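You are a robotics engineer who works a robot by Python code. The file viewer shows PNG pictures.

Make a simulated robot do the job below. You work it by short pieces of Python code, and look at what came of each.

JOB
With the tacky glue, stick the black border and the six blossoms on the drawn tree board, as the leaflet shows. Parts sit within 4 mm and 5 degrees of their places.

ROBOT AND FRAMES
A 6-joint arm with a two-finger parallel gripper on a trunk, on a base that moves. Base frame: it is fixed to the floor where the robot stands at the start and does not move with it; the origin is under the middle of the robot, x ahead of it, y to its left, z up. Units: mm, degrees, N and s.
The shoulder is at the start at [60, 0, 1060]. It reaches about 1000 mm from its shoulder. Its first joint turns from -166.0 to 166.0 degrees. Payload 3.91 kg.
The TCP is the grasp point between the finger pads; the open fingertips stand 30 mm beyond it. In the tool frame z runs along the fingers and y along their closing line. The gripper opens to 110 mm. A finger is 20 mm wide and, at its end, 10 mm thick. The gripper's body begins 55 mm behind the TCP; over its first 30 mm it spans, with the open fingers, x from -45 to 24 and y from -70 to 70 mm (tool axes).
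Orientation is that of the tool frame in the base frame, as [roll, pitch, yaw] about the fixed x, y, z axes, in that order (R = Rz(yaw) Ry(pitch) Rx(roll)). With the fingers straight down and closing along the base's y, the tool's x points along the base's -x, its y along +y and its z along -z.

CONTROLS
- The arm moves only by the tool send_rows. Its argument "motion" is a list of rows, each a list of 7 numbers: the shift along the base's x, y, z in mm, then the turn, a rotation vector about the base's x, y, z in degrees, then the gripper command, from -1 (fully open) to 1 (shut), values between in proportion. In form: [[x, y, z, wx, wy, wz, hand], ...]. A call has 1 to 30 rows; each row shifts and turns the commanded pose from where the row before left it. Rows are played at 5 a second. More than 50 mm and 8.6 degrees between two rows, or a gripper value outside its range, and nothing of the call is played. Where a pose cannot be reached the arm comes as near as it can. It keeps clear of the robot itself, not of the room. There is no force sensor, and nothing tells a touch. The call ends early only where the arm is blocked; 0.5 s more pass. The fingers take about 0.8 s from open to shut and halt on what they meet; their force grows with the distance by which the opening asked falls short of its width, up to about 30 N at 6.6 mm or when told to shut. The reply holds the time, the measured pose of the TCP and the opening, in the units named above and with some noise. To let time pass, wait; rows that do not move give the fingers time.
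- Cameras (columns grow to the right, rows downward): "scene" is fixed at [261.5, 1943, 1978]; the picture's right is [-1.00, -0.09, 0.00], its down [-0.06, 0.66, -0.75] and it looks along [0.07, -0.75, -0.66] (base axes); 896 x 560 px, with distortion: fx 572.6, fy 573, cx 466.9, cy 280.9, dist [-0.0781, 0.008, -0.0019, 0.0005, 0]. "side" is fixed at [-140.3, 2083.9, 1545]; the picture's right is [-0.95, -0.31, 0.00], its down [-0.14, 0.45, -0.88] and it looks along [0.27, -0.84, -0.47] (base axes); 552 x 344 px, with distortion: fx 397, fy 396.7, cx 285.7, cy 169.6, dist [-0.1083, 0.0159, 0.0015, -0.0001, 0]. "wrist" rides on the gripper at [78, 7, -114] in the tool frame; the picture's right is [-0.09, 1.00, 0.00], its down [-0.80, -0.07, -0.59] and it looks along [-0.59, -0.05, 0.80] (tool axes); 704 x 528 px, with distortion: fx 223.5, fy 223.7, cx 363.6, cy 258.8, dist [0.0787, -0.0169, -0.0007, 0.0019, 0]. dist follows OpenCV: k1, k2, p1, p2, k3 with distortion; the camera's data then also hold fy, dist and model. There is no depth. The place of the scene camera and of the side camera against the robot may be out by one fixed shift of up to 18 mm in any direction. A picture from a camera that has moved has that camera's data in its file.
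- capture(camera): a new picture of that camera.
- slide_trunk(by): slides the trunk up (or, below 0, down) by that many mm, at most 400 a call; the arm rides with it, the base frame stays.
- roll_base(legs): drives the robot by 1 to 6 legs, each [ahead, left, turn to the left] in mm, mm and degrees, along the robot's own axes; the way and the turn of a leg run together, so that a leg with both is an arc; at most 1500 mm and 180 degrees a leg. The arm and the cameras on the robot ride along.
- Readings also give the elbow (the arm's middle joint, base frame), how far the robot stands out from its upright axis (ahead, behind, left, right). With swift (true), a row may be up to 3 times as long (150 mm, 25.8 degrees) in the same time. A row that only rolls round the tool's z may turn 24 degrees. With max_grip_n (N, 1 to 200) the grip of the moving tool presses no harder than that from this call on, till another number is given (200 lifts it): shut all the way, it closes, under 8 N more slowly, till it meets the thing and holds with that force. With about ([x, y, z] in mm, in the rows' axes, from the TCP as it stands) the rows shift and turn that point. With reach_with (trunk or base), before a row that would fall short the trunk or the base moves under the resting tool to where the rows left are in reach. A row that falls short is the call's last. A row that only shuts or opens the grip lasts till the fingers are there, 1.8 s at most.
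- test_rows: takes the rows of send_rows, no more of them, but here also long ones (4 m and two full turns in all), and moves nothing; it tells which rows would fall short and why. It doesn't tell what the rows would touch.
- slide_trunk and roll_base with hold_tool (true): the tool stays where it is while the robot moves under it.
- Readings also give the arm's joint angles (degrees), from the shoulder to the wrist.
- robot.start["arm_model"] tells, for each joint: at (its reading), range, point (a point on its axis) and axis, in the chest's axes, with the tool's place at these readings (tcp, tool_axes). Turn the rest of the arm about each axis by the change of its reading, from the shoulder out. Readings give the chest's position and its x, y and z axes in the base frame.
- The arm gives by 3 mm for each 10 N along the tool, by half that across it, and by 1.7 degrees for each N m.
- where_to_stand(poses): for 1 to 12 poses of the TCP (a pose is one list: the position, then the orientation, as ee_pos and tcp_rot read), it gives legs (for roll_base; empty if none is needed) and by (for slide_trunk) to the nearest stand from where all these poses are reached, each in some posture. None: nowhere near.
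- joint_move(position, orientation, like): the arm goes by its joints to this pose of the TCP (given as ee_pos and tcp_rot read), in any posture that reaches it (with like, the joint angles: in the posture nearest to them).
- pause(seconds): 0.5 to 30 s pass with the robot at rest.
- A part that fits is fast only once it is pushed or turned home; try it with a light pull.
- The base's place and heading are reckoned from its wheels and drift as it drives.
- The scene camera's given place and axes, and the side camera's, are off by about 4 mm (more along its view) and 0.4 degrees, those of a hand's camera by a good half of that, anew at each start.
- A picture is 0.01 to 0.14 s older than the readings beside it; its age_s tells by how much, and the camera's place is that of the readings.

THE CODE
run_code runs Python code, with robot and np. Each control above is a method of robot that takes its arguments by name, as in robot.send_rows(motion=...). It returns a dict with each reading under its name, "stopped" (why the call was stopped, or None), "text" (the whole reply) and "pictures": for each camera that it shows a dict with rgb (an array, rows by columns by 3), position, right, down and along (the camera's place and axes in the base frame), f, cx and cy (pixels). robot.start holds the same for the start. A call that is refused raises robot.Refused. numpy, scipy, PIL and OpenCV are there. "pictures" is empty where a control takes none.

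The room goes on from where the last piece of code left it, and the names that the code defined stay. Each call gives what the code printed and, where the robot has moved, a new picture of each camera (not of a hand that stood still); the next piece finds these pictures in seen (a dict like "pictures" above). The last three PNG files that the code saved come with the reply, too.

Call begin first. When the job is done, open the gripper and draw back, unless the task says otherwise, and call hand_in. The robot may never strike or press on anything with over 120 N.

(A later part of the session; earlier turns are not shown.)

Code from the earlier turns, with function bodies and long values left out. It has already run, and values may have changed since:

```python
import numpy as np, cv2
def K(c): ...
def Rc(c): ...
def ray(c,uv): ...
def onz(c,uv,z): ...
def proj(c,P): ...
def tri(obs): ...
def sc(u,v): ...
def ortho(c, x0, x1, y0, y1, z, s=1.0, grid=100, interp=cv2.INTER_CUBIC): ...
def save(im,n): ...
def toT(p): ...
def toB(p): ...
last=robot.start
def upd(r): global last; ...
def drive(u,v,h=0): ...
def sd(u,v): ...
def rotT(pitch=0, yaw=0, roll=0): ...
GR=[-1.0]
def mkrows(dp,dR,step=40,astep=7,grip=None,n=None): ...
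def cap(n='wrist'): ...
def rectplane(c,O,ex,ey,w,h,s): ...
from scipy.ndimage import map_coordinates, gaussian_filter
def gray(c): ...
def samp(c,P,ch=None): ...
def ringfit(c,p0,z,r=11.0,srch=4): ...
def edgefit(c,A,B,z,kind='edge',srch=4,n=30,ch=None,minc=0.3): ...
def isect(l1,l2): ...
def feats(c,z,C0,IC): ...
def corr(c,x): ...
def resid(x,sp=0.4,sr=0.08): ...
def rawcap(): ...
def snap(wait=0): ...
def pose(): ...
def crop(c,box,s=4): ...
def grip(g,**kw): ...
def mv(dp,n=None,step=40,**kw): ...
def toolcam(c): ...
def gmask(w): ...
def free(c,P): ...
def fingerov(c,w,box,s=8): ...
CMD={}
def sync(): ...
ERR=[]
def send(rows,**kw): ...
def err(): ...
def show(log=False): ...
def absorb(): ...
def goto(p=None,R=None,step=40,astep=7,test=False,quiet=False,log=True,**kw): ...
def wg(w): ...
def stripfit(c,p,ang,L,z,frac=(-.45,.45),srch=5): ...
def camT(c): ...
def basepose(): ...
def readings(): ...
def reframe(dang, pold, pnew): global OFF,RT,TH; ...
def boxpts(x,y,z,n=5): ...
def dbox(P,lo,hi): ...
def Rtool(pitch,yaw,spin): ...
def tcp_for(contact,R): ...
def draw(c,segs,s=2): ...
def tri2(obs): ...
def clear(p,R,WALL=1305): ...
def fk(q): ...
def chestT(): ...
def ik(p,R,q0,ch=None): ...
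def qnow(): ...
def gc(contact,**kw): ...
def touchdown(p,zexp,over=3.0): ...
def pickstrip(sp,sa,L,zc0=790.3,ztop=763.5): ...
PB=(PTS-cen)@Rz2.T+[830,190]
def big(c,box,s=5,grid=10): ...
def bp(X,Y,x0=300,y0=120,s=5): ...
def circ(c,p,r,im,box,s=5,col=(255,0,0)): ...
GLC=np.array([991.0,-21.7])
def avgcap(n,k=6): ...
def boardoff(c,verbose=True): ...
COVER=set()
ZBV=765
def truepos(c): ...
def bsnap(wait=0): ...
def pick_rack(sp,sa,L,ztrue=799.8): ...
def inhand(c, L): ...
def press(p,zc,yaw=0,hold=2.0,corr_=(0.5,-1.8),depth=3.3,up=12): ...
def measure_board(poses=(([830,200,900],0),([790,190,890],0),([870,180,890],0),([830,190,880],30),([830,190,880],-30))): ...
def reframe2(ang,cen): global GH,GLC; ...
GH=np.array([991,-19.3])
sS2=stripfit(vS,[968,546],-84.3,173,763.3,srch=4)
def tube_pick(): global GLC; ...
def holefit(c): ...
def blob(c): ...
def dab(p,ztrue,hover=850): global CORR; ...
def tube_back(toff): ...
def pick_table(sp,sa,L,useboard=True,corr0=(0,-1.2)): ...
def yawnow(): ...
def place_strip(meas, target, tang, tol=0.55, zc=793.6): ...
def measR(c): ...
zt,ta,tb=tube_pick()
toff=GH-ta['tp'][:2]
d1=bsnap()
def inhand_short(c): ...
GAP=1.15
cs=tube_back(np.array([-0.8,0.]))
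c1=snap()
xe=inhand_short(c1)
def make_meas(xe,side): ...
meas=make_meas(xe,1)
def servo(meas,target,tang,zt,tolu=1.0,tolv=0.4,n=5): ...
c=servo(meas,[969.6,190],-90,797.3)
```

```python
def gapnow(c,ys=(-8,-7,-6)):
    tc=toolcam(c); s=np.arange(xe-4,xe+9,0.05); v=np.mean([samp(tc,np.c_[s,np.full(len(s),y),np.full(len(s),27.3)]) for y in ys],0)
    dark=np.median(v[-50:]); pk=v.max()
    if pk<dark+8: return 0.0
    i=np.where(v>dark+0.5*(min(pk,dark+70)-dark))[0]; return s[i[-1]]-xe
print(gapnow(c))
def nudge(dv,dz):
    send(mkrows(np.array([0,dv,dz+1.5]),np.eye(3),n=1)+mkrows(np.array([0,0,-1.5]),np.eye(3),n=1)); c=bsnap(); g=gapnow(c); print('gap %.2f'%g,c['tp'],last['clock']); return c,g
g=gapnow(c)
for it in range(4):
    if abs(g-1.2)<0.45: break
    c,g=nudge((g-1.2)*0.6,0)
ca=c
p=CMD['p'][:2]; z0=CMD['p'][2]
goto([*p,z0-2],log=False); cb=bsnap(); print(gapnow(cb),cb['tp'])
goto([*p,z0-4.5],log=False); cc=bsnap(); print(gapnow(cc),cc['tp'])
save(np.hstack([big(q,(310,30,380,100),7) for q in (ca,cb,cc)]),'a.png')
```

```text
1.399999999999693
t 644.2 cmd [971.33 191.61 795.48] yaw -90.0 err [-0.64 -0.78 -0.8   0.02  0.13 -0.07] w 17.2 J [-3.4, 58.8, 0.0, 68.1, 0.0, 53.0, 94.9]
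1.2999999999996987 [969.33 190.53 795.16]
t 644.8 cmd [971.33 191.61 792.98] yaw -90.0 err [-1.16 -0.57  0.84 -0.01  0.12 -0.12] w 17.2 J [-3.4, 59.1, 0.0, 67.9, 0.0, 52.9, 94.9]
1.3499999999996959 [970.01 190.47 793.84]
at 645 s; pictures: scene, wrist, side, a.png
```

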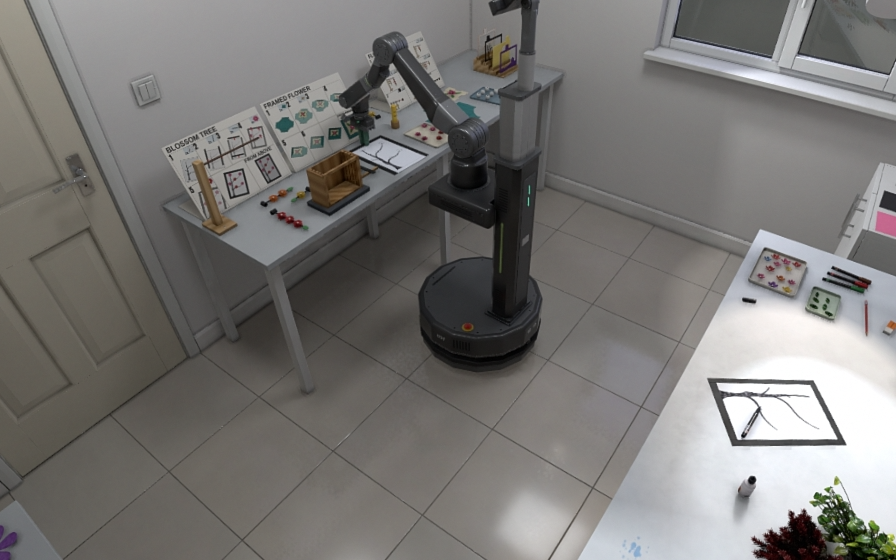

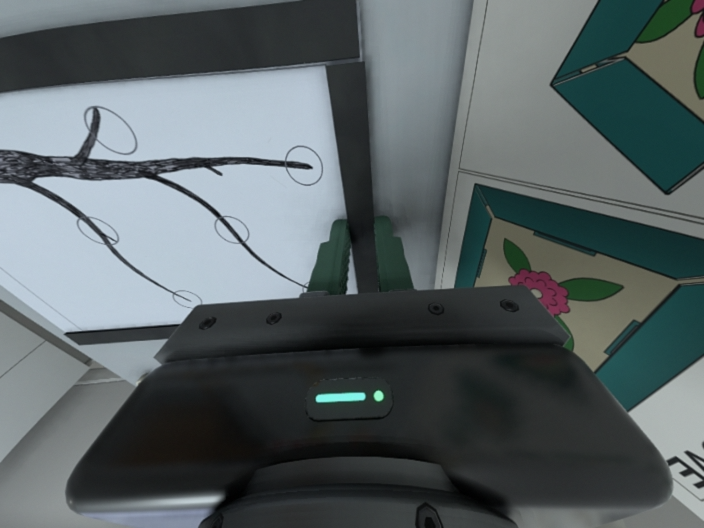

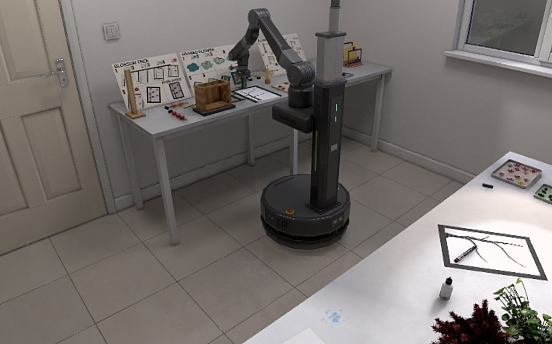

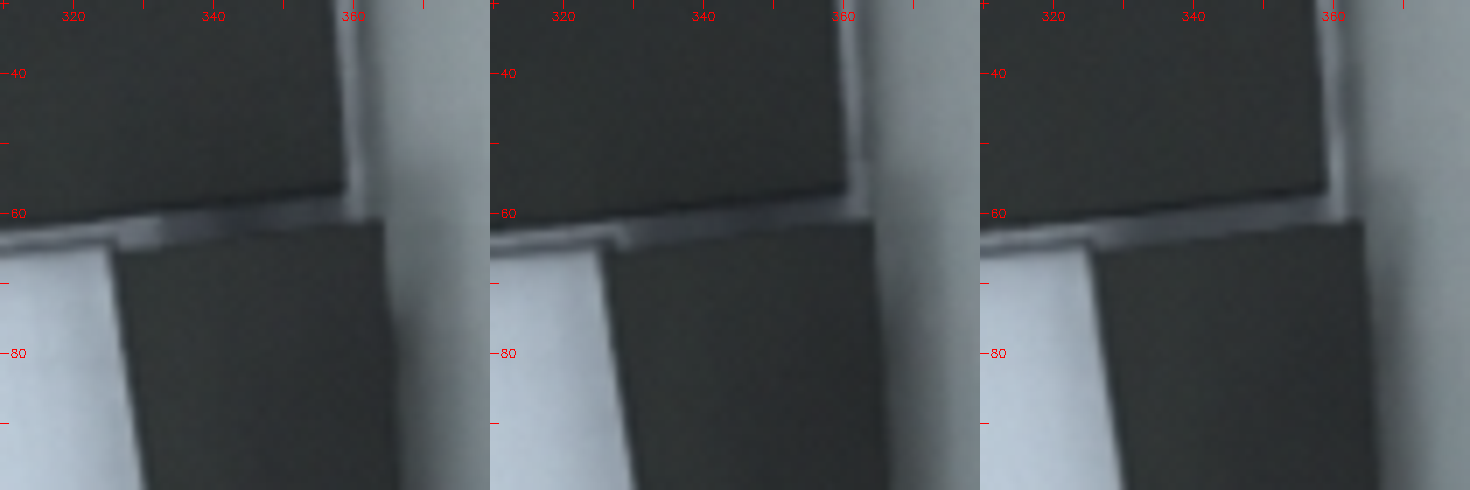

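```python
goto([*p,z0-6.2],log=False); upd(robot.pause(seconds=1.5)); goto([*p,z0-4.5],quiet=True)
grip(wg(28)); goto([*p,815],quiet=True,step=12)
grip(1,max_grip_n=20)
for v in (190,135,245): press([969.7,v],795.4,yaw=-90,hold=1.5,corr_=(1,0.5))
goto([969,190,860],quiet=True); GR[0]=-1
goto([985,190,860],rotT(0,0),quiet=True,astep=8); c=bsnap(0.5); print(c['d'])
stripfit(c,[969.7,190.5],-90,173,766.5,srch=4)
save(ortho(c,880,1000,70,310,766.5,6,grid=0),'a.png'); print(last['clock'])
```

```text
t 645.1 cmd [971.33 191.61 791.28] yaw -90.0 err [-1.12 -0.74  2.5  -0.01  0.19 -0.13] w 17.2 J [-3.4, 59.1, 0.0, 67.8, 0.0, 53.0, 94.9]
width 27.9
width 0.0
press [969.7, 190] free err -0.6 -0.6 true z 796.0 err [-0.84 -0.63  3.33] t 653.4
press [969.7, 135] free err -1.7 -2.2 true z 794.7 err [-0.41 -0.72  0.6 ] t 658.3
press [969.7, 245] free err -0.7 -2.1 true z 795.2 err [-0.77  1.61  1.69] t 662.9
[ 3.79 -0.32]
strip [970.72 190.65] ang -89.91 w 18.54 ends [np.float64(-105.79999999999777), np.float64(105.49999999999778)]
667.8
at 668 s; pictures: scene, wrist, side, a.png
```

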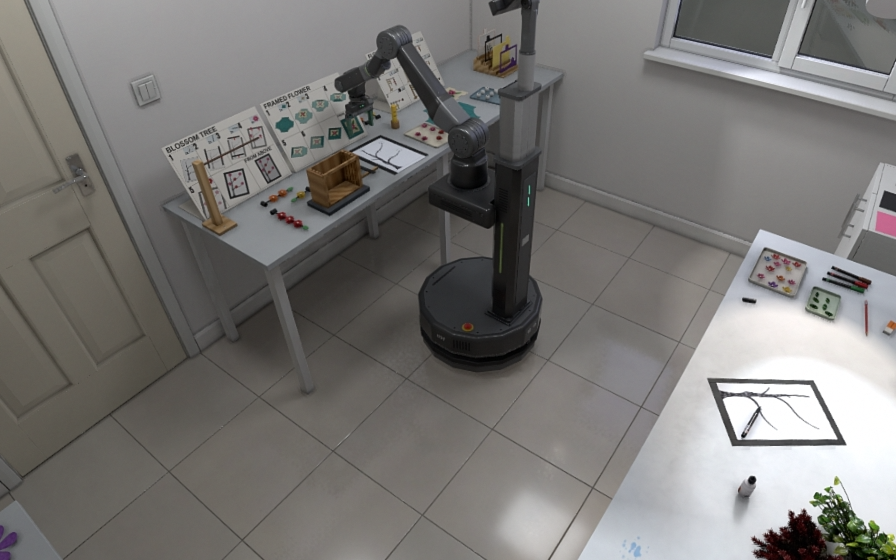

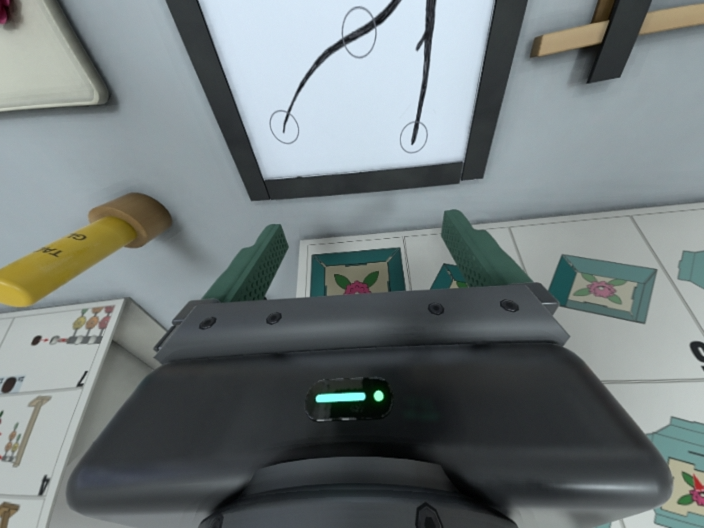

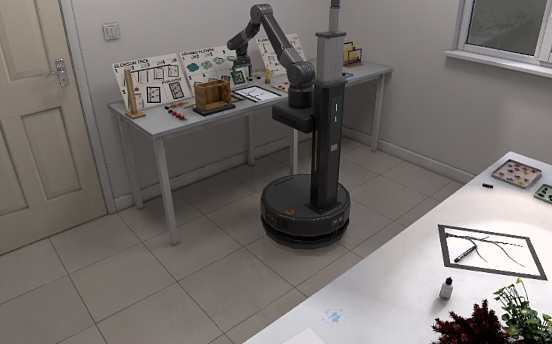

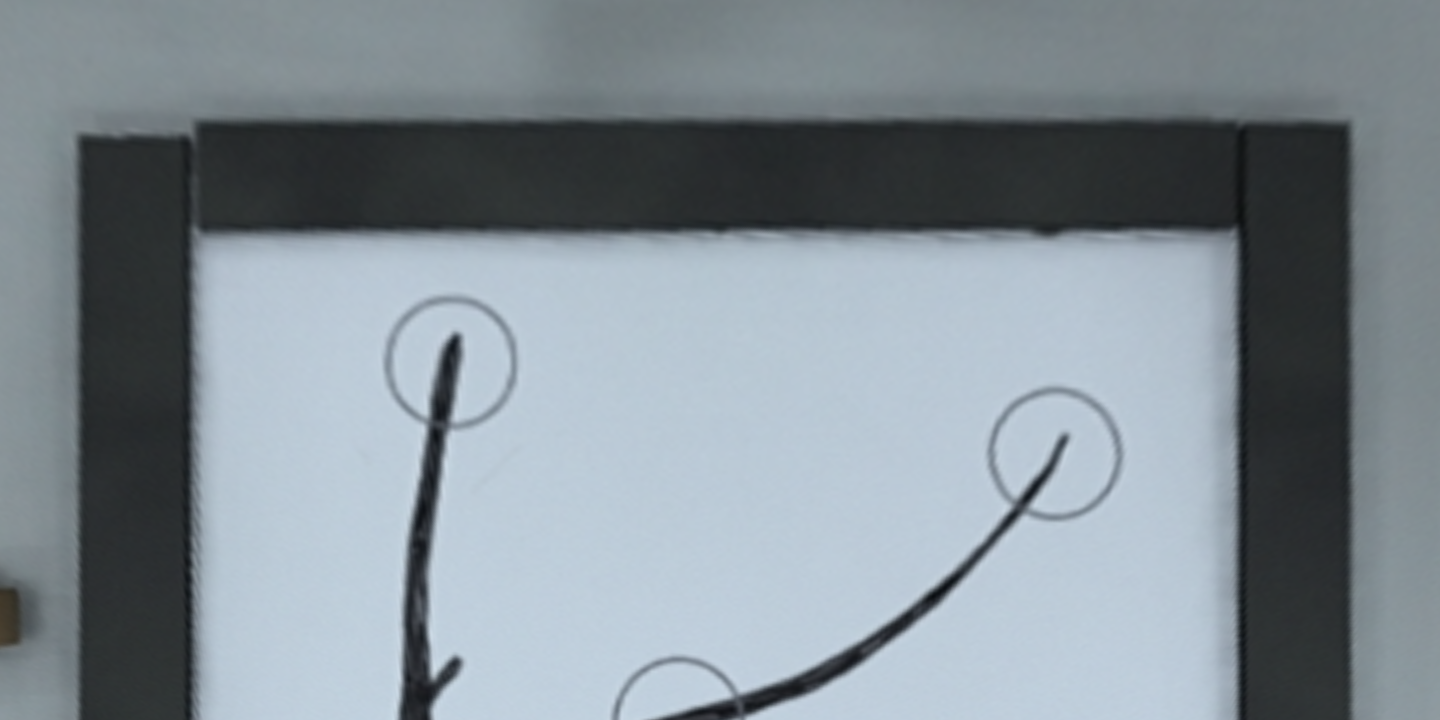

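```python
def measure_board(poses=(([830,200,900],0),([790,190,890],0),([870,180,890],0)),srch=7):
    A=[];B=[];cs=[]
    for q,yaw in poses:
        goto(q,rotT(0,yaw),quiet=True); c=snap(0.5); cs.append(c); ERR.append(err()); dd=[]
        for i in range(6):
            if i in COVER: continue
            r=ringfit(c,PB[i],ZBV,srch=srch)
            if r is not None: A.append(PB[i]);B.append(r[:2]); dd.append(r[:2]-PB[i])
        print(np.round(dd,1).tolist())
    A=np.array(A);B=np.array(B); a=A-A.mean(0); b=B-B.mean(0)
    ang=np.arctan2((a[:,0]*b[:,1]-a[:,1]*b[:,0]).sum(),(a*b).sum()); Rr=np.array([[np.cos(ang),-np.sin(ang)],[np.sin(ang),np.cos(ang)]])
    cen=B.mean(0)+Rr@(np.array([830,190])-A.mean(0)); print('board centre',cen,'ang',np.degrees(ang),len(A)); return cen,np.degrees(ang),cs
ERR.clear(); cen,ang,cs=measure_board(); print(np.mean(ERR,0))
print(ca['d'],cb['d'],cc['d'],d1['d'])
```

```text
[[1.7, -0.4], [1.7, 0.1], [2.2, 0.1], [2.3, 0.1], [2.0, 0.5], [2.4, 0.4]]
[[1.4, 1.0], [2.0, 0.9], [1.9, 0.9], [1.8, 1.1], [2.0, 1.1]]
[[3.5, 0.4], [3.7, 0.0], [3.4, 0.3], [3.4, 0.7], [3.2, 0.2], [3.1, 0.5]]
board centre [832.45 190.56] ang -0.17162137173512593 17
[-0.72 -1.28  0.06 -0.13 -0.18 -0.2 ]
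[2.08 0.24] [ 0.93 -0.18] [-0.37  1.1 ] [0.63 1.33]
at 672 s; pictures: scene, wrist, side
```

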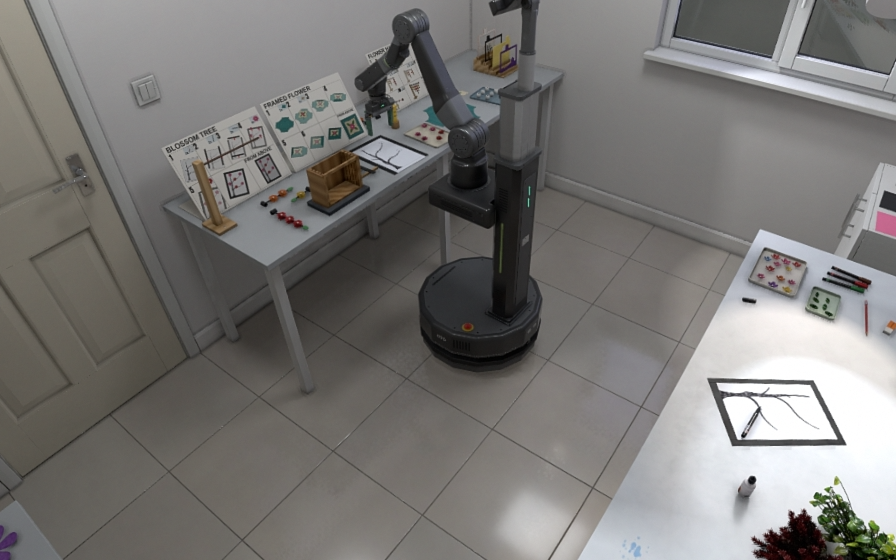

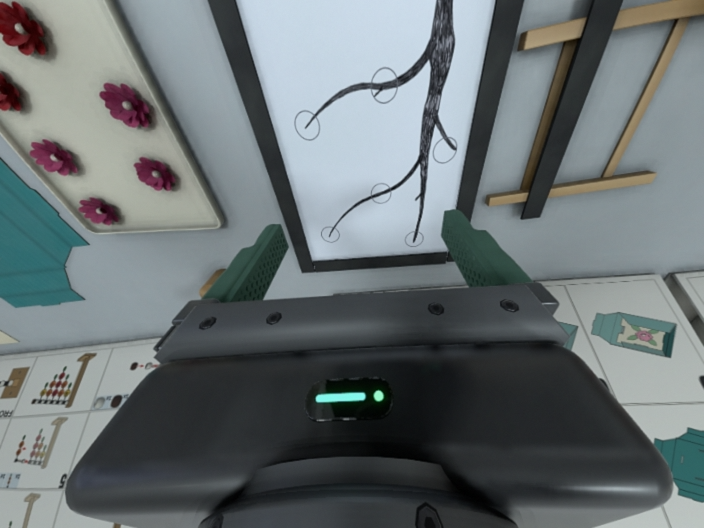

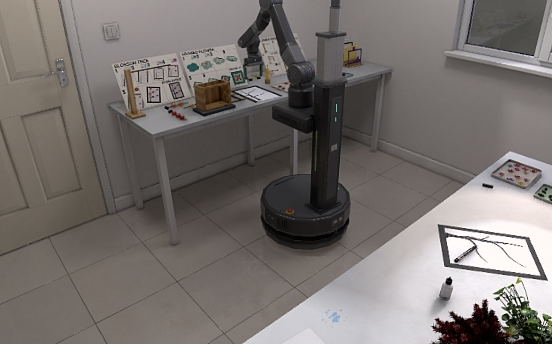

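```python
absorb()
reframe2(ang*0.8,cen)
goto([830,340,900],rotT(0,0),quiet=True); c=bsnap(0.5); print(c['d']); sS1=stripfit(c,[832.5,350],3.1,173,773.3)
GH=np.array(GH); print(GH,GLC)
zt,ta,tb=tube_pick()
toff=GH-ta['tp'][:2]; print('toff',toff)
goto([760,135,875],quiet=True)
c=bsnap(); CORR=CMD['p'][:2]-c['tp'][:2]; print(CORR,c['d'])
cs=[dab([690.5,v],zt-5.8) for v in (135,190,245)]
goto([740,190,880],quiet=True); d1=bsnap()
save(np.hstack([big(ta,(300,160,420,280),5),big(tb,(300,160,420,280),5)]),'b.png')
save(ortho(d1,660,760,70,310,765,5,grid=0),'a.png')
```

```text
absorb [-0.72 -1.28  0.06 -0.13 -0.18 -0.2 ] 3
[ 0.5  -0.21]
strip [832.93 348.6 ] ang 3.16 w 20.10 ends [np.float64(-86.39999999999887), np.float64(87.09999999999883)]
[986.23 -19.76] [986.7  -20.49]
width 23.6
tube picked [987.23 -21.01] true [988.42 -21.6  844.72] w 23.7
toff [-2.18  1.85]
[-2.48 -3.58] [-0.24 -0.03]
dab [690.5 135. ] true [689.74 133.38] z 838.1 blob 40 t 691.0
dab [690.5 190. ] true [689.5  189.84] z 839.5 blob 34 t 693.6
dab [690.5 245. ] true [691.04 244.05] z 838.4 blob 34 t 696.2
at 698 s; pictures: scene, wrist, side, b.png, a.png
```

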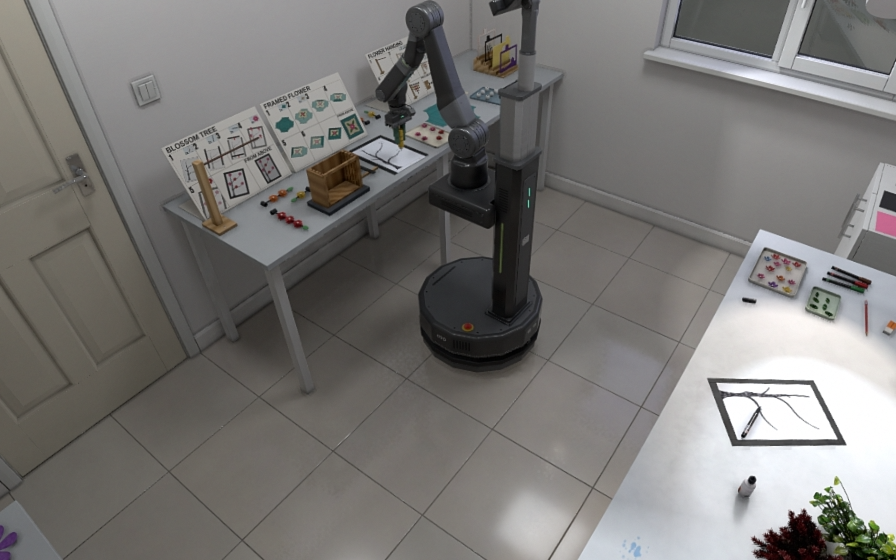

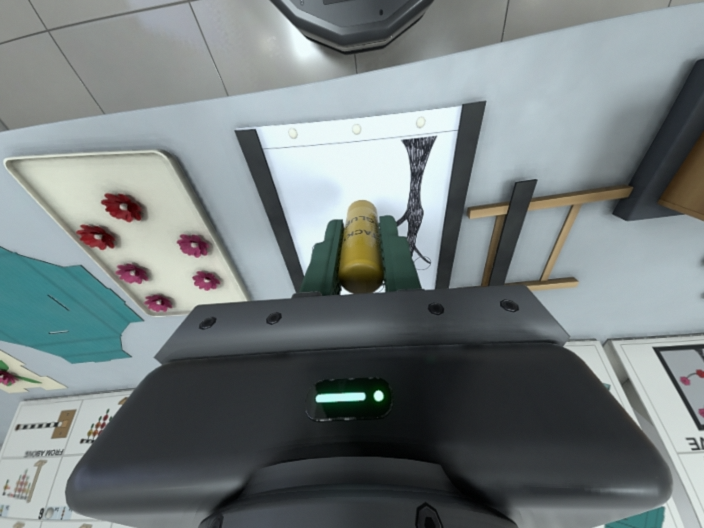

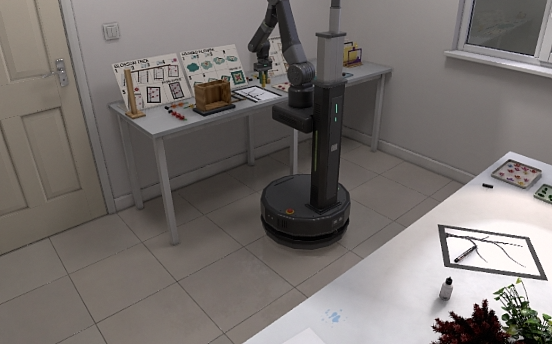

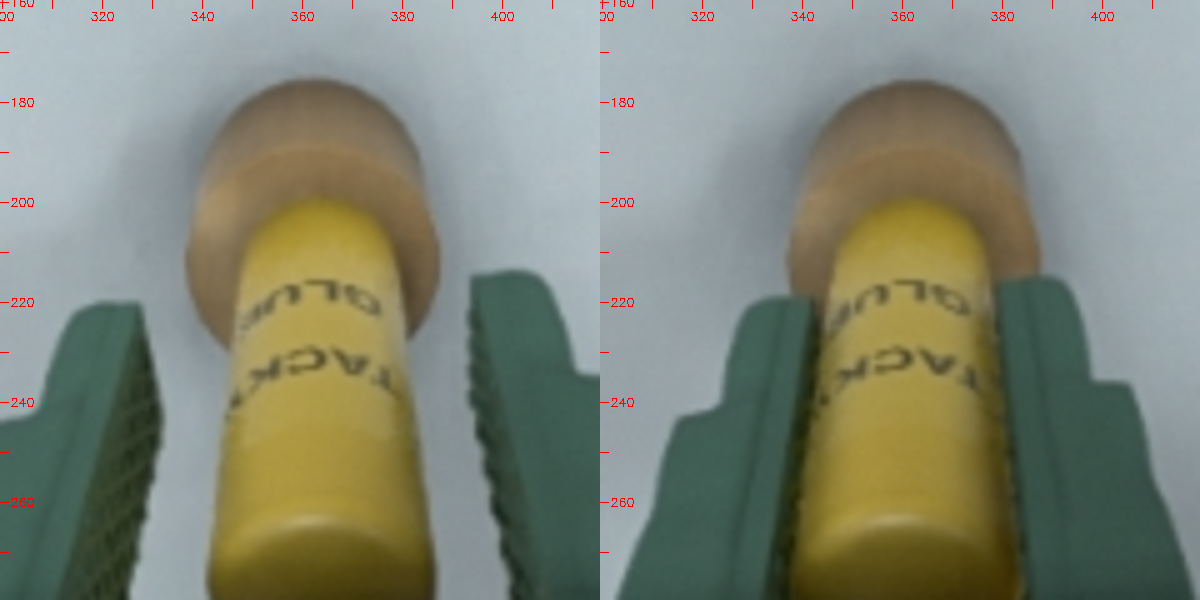

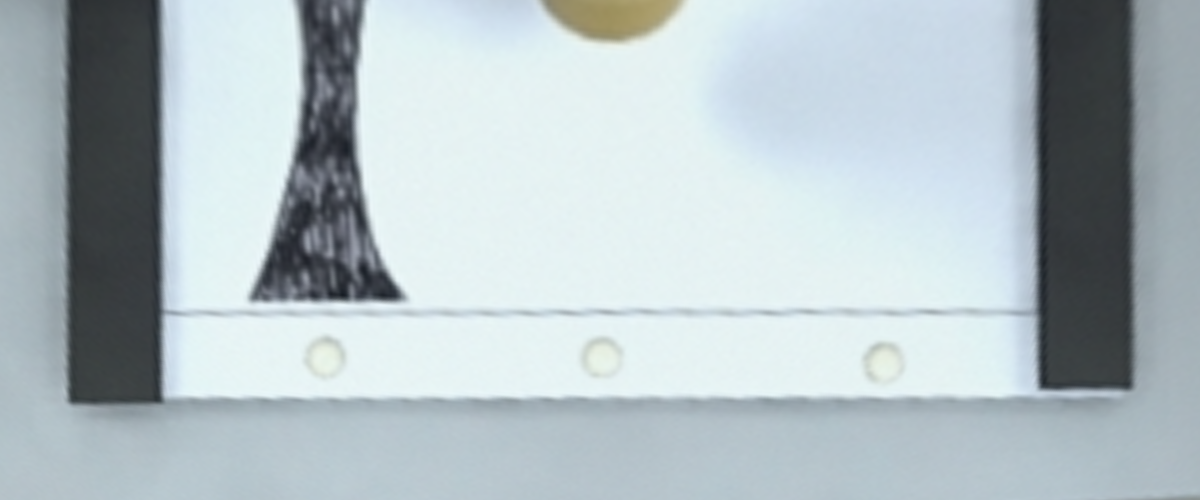

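```python
cs=tube_back(np.array([-1.0,0.]))
goto([850,330,915],quiet=True)
off,c0=pick_rack(sS1[0],sS1[1],173)
goto([760,170,830],rotT(0,-90),quiet=True,astep=8)
goto([692,165,812],quiet=True)
c1=bsnap(); xe=inhand_short(c1); print('xe',xe,c1['d'])
def meas(c):
    R=c['tR']; E=c['tp']+R@np.array([xe,0.45,27.3]); M=c['tp']+R@np.array([xe-86.6,0.45,27.3])
    g=gapnow(c,(6,7,8)); a=np.degrees(np.arctan2(-R[1,0],-R[0,0]))
    l=edgefit(c,[710,295.7],[730,295.7],766.5,'up',srch=3,n=6)
    li=edgefit(c,[698.7,130],[698.7,230],765,'line',srch=3,n=10)
    print('   gap %.2f'%g,'centre',M[:2],'z %.1f'%c['tp'][2],'d',c['d'])
    v=M[1] if (g<0.15 or g>6) else 190-(g-0.9)
    return np.array([M[0],v]),a
e=np.array([690.4,190-1.5-(xe-86.6)])-c1['tp'][:2]
goto([*(CMD['p'][:2]+e),803],quiet=True,step=15)
c=servo(meas,[690.4,190],-90,797.3,tolu=1.1,tolv=0.5,n=4)
save(np.hstack([big(q,(320,130,400,300)) for q in cs]),'b.png')
save(np.hstack([big(c1,(300,10,400,110),6),big(c,(300,10,400,110),6)]),'a.png'); print(last['clock'])
```

```text
hole [986.23 -18.92] 18.0 off [-0.69  1.51]
[-0.27 -0.62 -1.51] [ 0.3  -0.6  -0.97]
width 43.9
strip [833.23 348.63] ang 2.30 w 18.59 ends [np.float64(-86.19999999999888), None]
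ez [np.float64(-0.6831511339449889), np.float64(-0.5382735670275451), np.float64(-1.1720888513070804)] [-0.14  1.02 -0.78  0.08  0.2   0.1 ]
width 17.4
true tcp [833.64 350.51 799.74] strip centre [832.93 348.62] along offset -0.7838386038893279
xe 87.24999999999902 [-0.57  0.37]
   gap 0.00 centre [689.26 192.18] z 803.9 d [ 0.43 -0.12]
   gap 2.00 centre [690.95 189.01] z 797.1 d [ 0.18 -0.02]
   gap 1.75 centre [690.91 189.37] z 796.7 d [ 0.27 -0.04]
   gap 1.25 centre [690.32 189.03] z 795.9 d [0.91 1.  ]
720.7
at 721 s; pictures: scene, wrist, side, b.png, a.png
```

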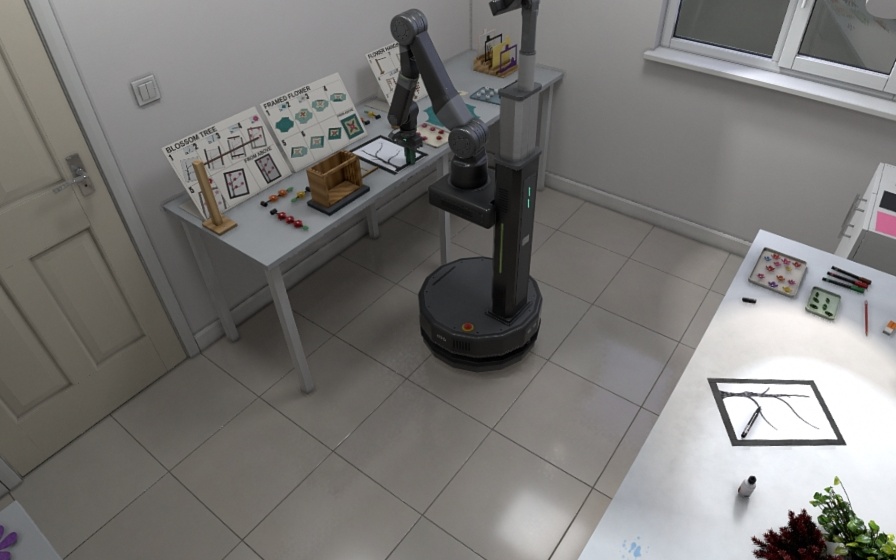

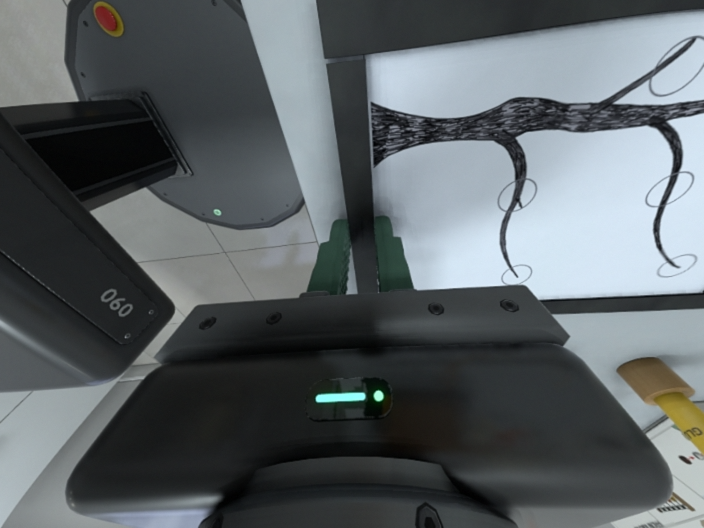

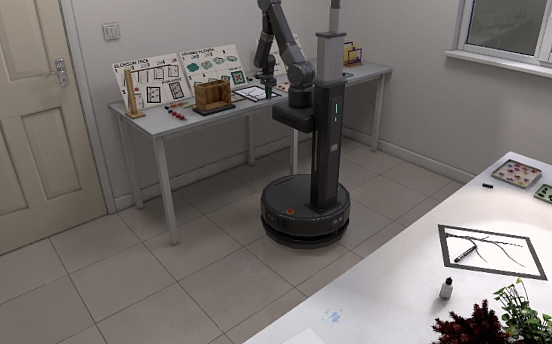

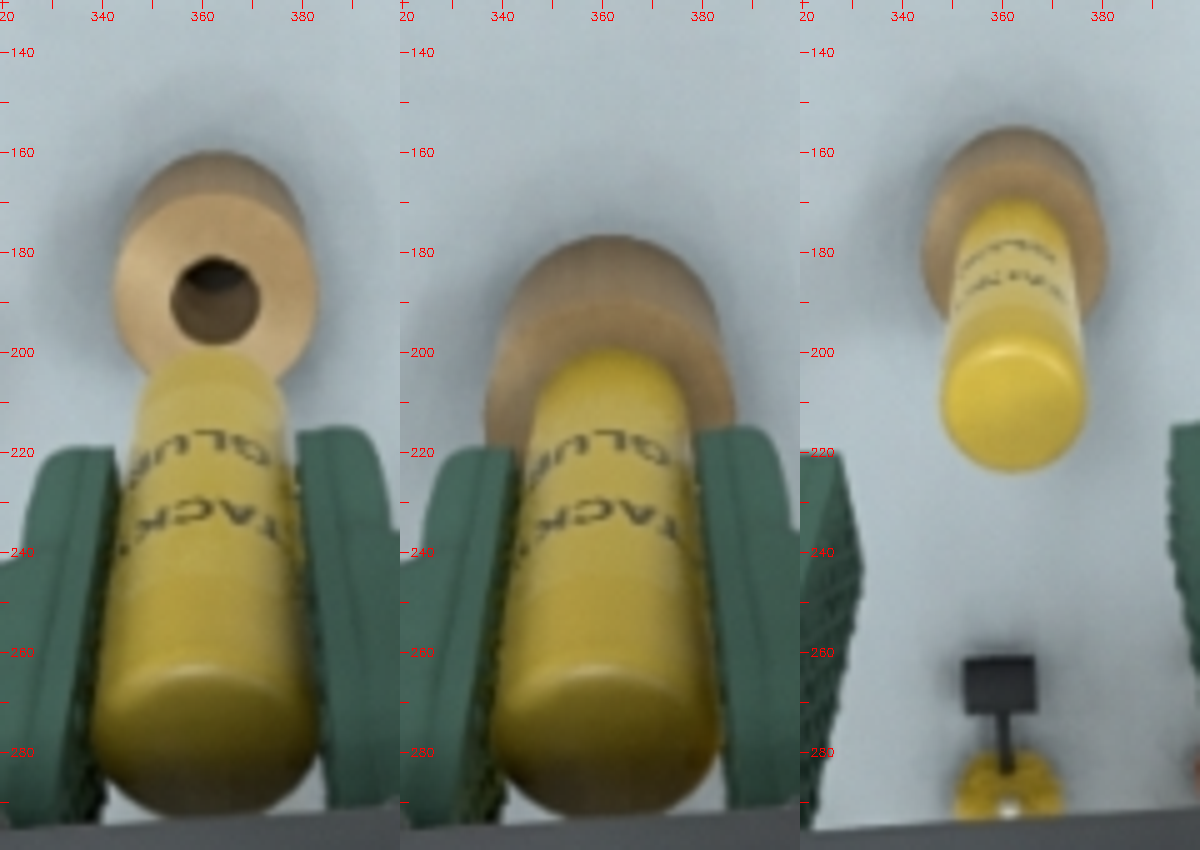

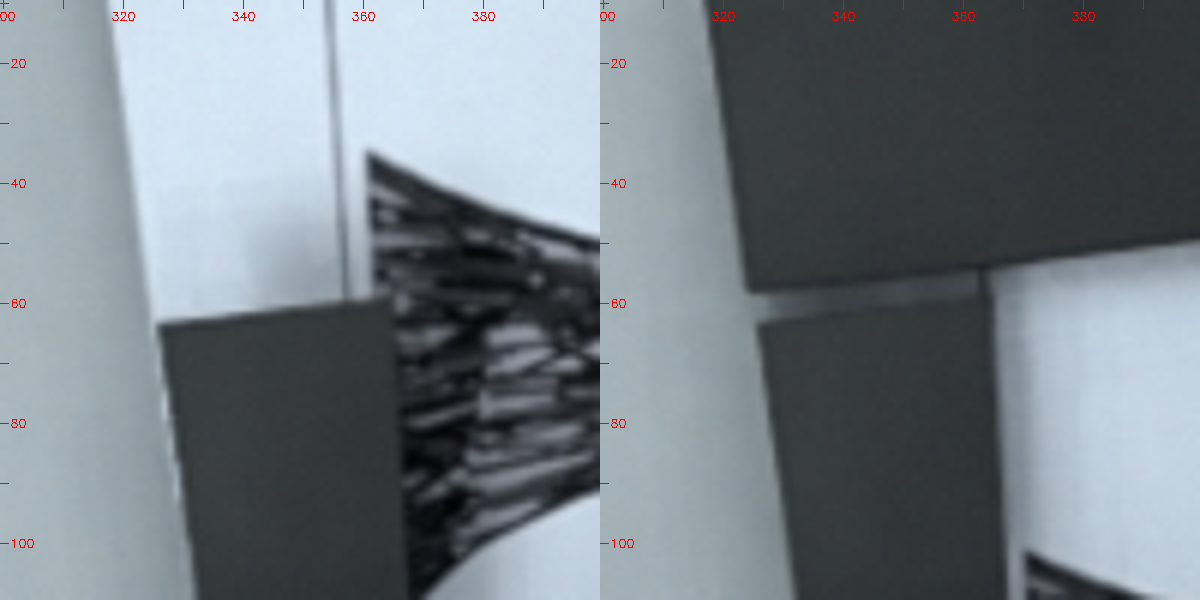

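```python
g=gapnow(c); print(g)
for it in range(4):
    if 0.55<g<1.35: break
    c,g=nudge((g-0.95)*0.8,0)
ca=c
p=CMD['p'][:2]; z0=CMD['p'][2]; print(z0)
goto([*p,795],log=False); cb=bsnap(); print(gapnow(cb),cb['tp'])
goto([*p,792.8],log=False); cc=bsnap(); print(gapnow(cc),cc['tp'])
save(np.hstack([big(q,(310,30,380,100),7) for q in (ca,cb,cc)]),'a.png')
```

```text
1.4499999999996902
gap 1.20 [690.86 188.49 797.34] 721.2
796.7239792984817
t 721.8 cmd [689.68 189.64 795.  ] yaw -90.0 err [ 0.7  -0.3   0.57 -0.03 -0.19  0.27] w 17.4 J [-7.3, 39.8, 0.0, 119.3, -0.3, 20.6, 99.0]
2.1499999999996504 [690.13 187.71 795.63]
t 722.5 cmd [689.68 189.64 792.8 ] yaw -90.0 err [-0.14 -0.4   0.35 -0.06 -0.26  0.25] w 17.4 J [-7.5, 40.0, 0.0, 119.3, -0.3, 20.3, 99.2]
1.399999999999693 [690.44 188.55 793.39]
at 722 s; pictures: scene, wrist, side, a.png
```

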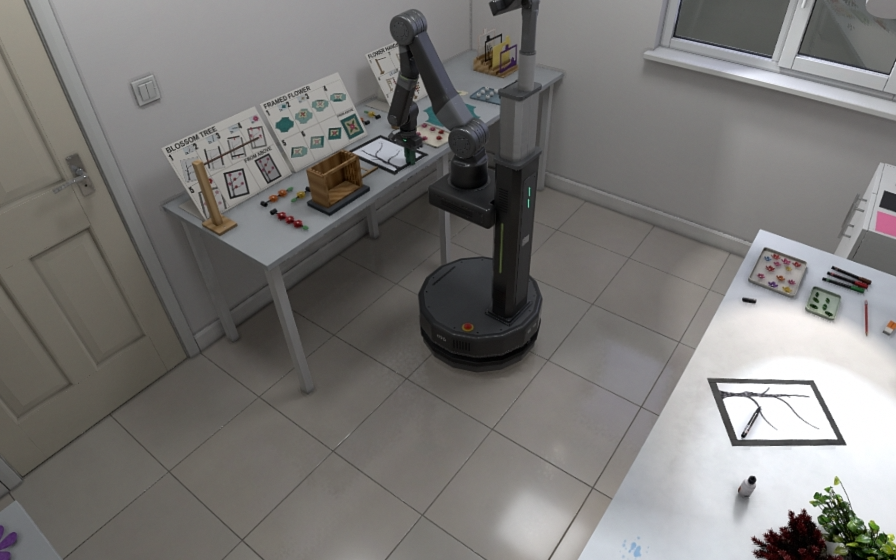

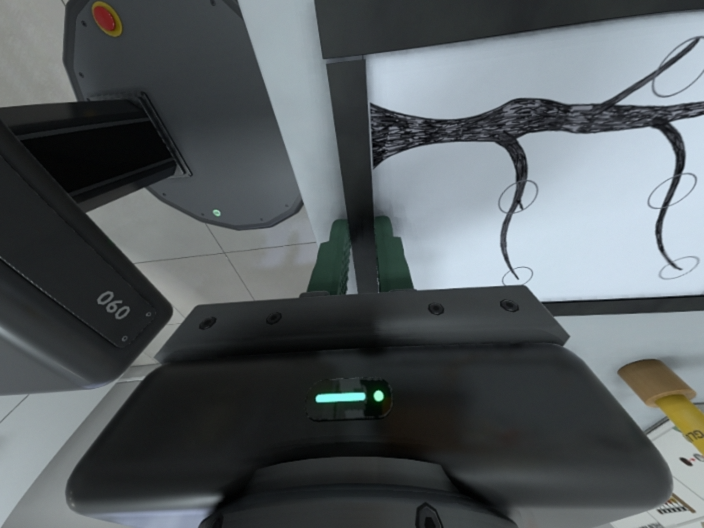

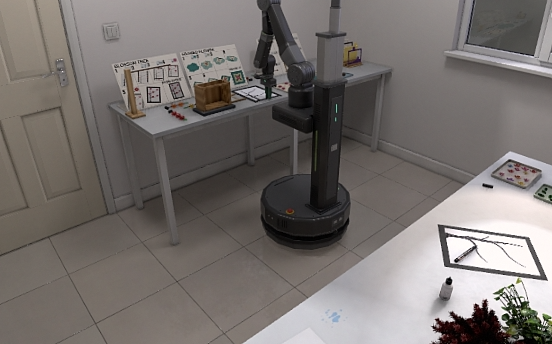

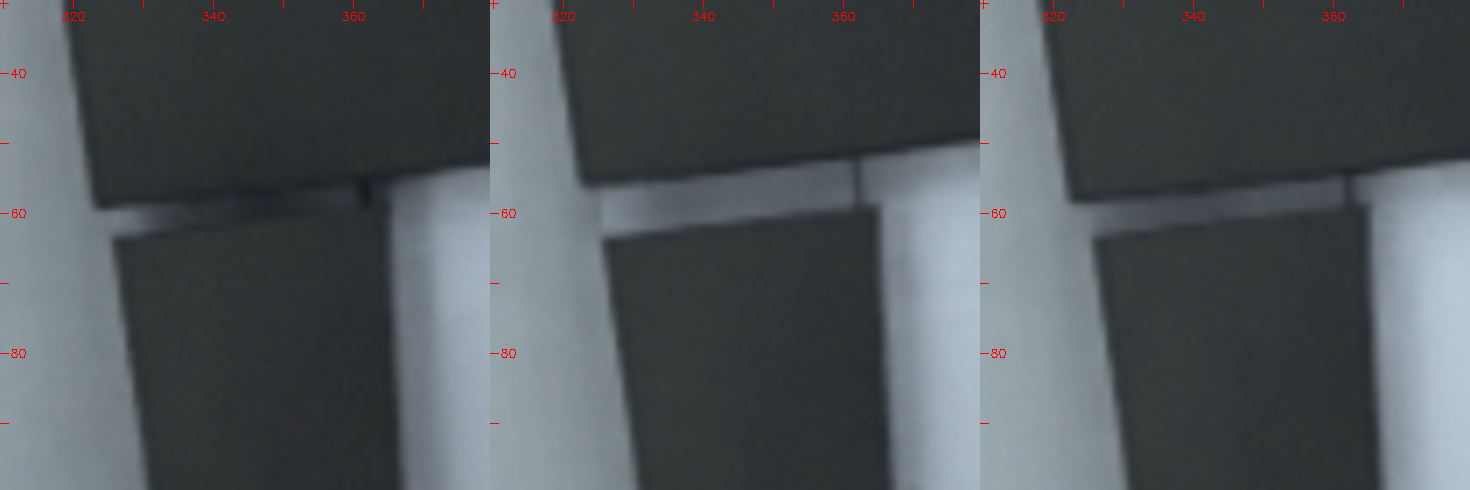

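```python
goto([*p,790.5],log=False); upd(robot.pause(seconds=1.5)); goto([*p,792.8],quiet=True)
grip(wg(27)); goto([*p,815],quiet=True,step=12)
grip(1,max_grip_n=20)
for v in (190,135,245): press([690.4,v],795.4,yaw=-90,hold=1.5,corr_=(-0.3,0.3))
goto([700,190,860],quiet=True); GR[0]=-1
goto([765,190,860],rotT(0,0),quiet=True,astep=8); c=bsnap(0.5); print(c['d'])
stripfit(c,[690.4,190.],-90,173,766.5,srch=4)
save(ortho(c,660,760,70,310,766.5,6,grid=0),'a.png'); print(last['clock'])
```

```text
t 722.9 cmd [689.68 189.64 790.5 ] yaw -90.0 err [-0.16  0.57  2.45  0.03 -0.22  0.3 ] w 17.4 J [-7.5, 40.2, 0.0, 119.3, -0.1, 20.2, 99.0]
width 27.1
width 0.0
press [690.4, 190] free err -1.3 -0.8 true z 795.5 err [ 0.72 -0.43  2.38] t 731.2
press [690.4, 135] free err -3.2 -1.6 true z 795.7 err [ 0.67 -0.29  1.15] t 735.0
press [690.4, 245] free err 1.7 1.8 true z 795.3 err [-0.18 -0.77  4.91] t 739.9
[0.42 0.55]
strip [690.88 190.1 ] ang -89.85 w 17.75 ends [np.float64(-105.79999999999777), np.float64(105.59999999999778)]
745.1
at 745 s; pictures: scene, wrist, side, a.png
```

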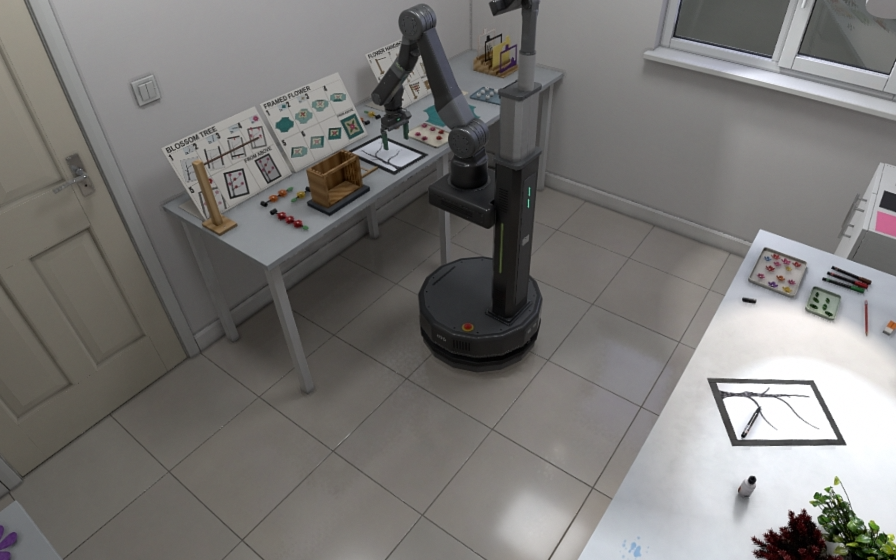

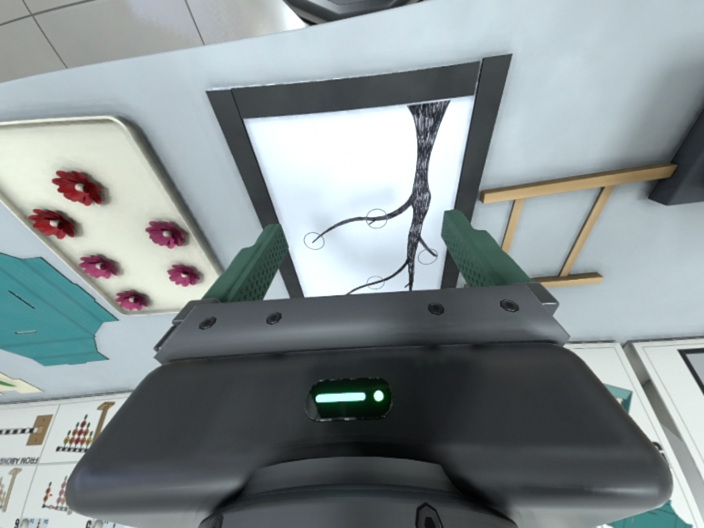

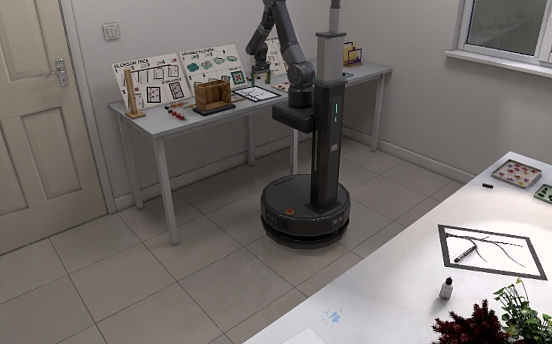

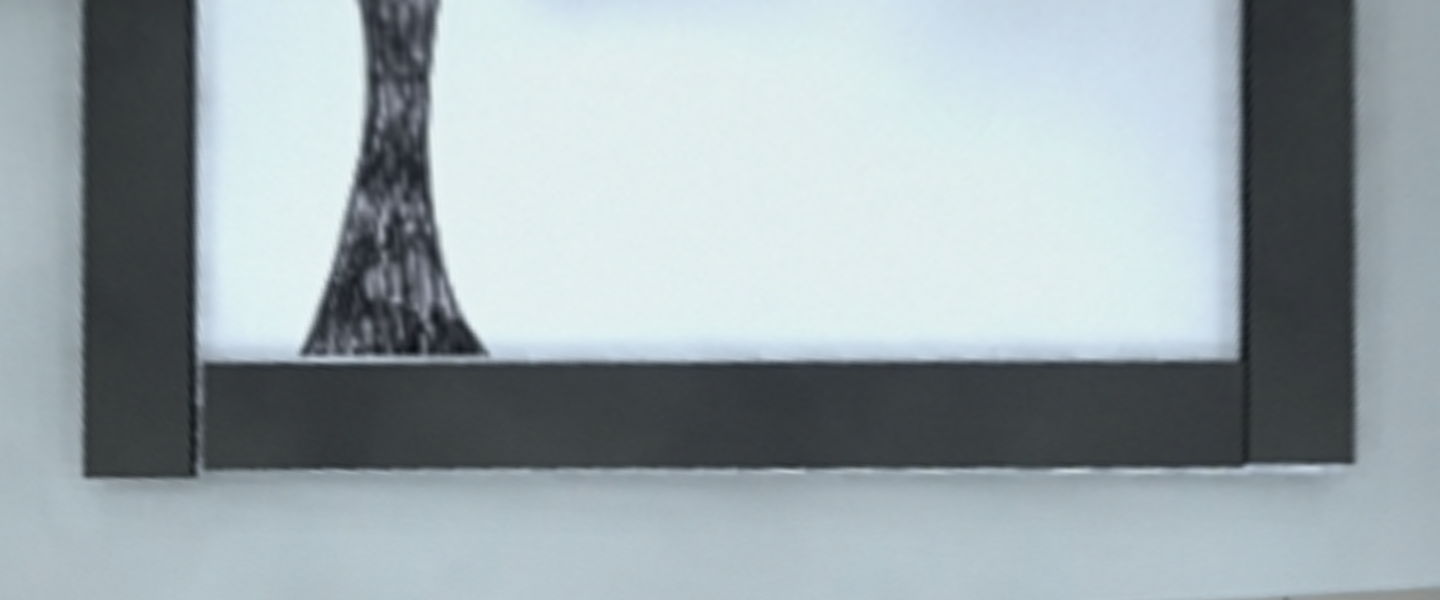

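```python
bv=[]
for q,pit,yaw in (([850,-20,850],0,0),([900,-70,835],0,0),([830,-75,835],0,0),([820,-60,850],0,-90),([830,-50,850],0,90)):
    goto(q,rotT(pit,yaw),quiet=True,astep=8); bv.append(bsnap(0.5)); print(bv[-1]['d'],bv[-1]['tp'])
save(np.hstack([ortho(c,700,910,-140,25,772,4.5,grid=50) for c in (bv[0],bv[2])]),'a.png')
save(np.hstack([ortho(c,700,910,-140,25,772,4.5,grid=50) for c in (bv[3],bv[4])]),'b.png')
```

```text
[-1.77  2.26] [851.03 -21.36 848.46]
[-0.39  0.2 ] [899.41 -69.38 835.29]
[-0.74  2.39] [831.88 -76.36 835.76]
None [820.62 -60.09 849.51]
clock: 756.9
ee_pos: [664.6, -460.2, 849.3]
tcp_rot: [-179.5, -0.3, -50.6]
width: 109.9
joint angles: [24.0, 46.8, 0.0, 82.9, 0.6, 50.1, 172.6]
elbow: [583.3, -215.9, 1321.0]
out of reach, approached as far as the arm can: row 14 (row 14: joint 6 at its end (1 is at the shoulder); short by 2.0 mm and 4.0 degrees)
joints allow a turn about the tool's z of: [0.0, -340.0]
trunk travel left (down, up): [-405.0, 135.0]
robot x, y, heading: [385.0, 49.8, -33.6]
stands out: [613.0, 280.0, 280.0, 342.0]
chest position: [386.8, 50.3, 991.0]
chest axes: [[0.8328, -0.5535, -0.0012], [0.5535, 0.8328, 0.0009], [0.0005, -0.0015, 1.0]]
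Traceback (most recent call last):
  File "code83", line 3, in <module>
    goto(q,rotT(pit,yaw),quiet=True,astep=8); bv.append(bsnap(0.5)); print(bv[-1]['d'],bv[-1]['tp'])
    ~~~~^^^^^^^^^^^^^^^^^^^^^^^^^^^^^^^^^^^^
  File "code18", line 31, in goto
    r=send(rows,**kw)
  File "code18", line 13, in send
    print(r['text']); sync(); raise RuntimeError('stopped')
                              ^^^^^^^^^^^^^^^^^^^^^^^^^^^^^
RuntimeError: stopped
at 757 s; pictures: scene, wrist, side
```

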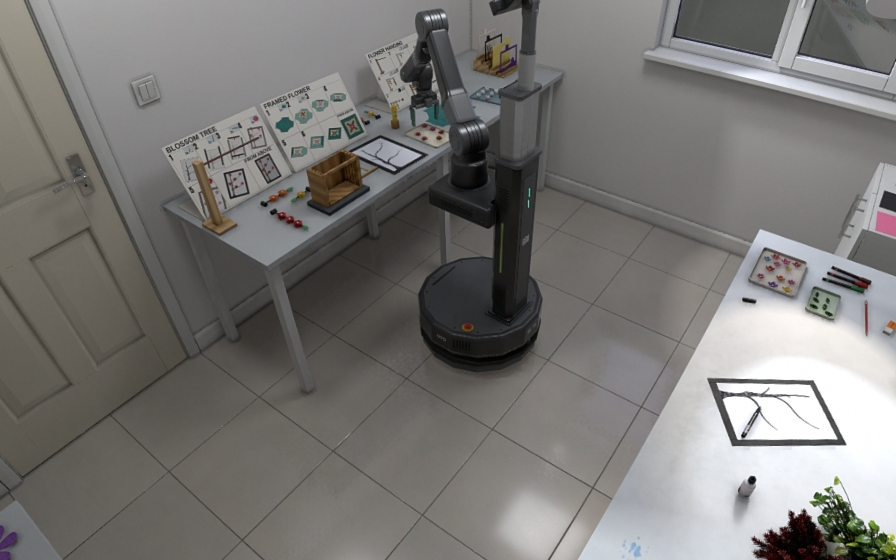

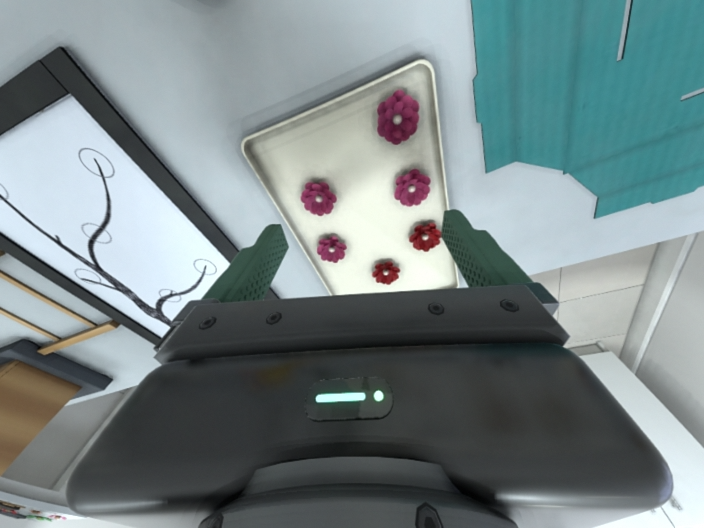

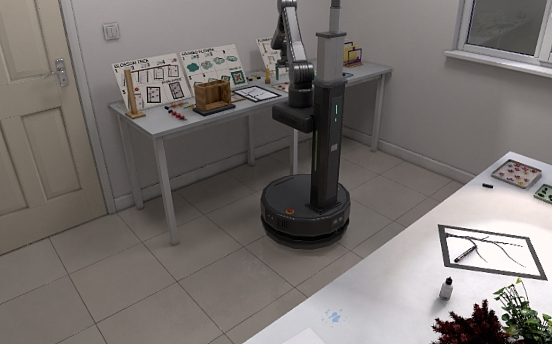

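```python
bv.append(snap())
goto([830,-55,860],rotT(0,-90),quiet=True,astep=8)
goto([830,-40,870],rotT(0,0),astep=8); goto([850,-30,900]); goto([830,-20,880]); absorb()
save(np.hstack([ortho(c,700,910,-140,25,772,4.5,grid=50) for c in (bv[0],bv[2])]),'a.png')
save(np.hstack([ortho(c,700,910,-140,25,772,4.5,grid=50) for c in (bv[3],bv[4])]),'b.png')
```

```text
t 762.9 cmd [830. -40. 870.] yaw 0.0 err [-0.19 -0.78 -1.61 -0.18 -0.12  0.5 ] w 109.9 J [22.0, 44.5, 0.0, 83.2, -0.1, 52.1, -20.8]
t 763.6 cmd [850. -30. 900.] yaw 0.0 err [-1.6  -0.22 -4.86 -0.17 -0.07  0.34] w 109.9 J [20.3, 43.3, 0.0, 79.8, -0.2, 56.7, -18.9]
t 764.3 cmd [830. -20. 880.] yaw 0.0 err [-0.62 -0.61 -3.72 -0.12 -0.11  0.27] w 109.9 J [19.9, 42.9, 0.0, 84.6, -0.2, 52.3, -18.6]
absorb [-0.8  -0.54 -3.4  -0.16 -0.1   0.37] 3
at 764 s; pictures: scene, wrist, side, a.png, b.png
```

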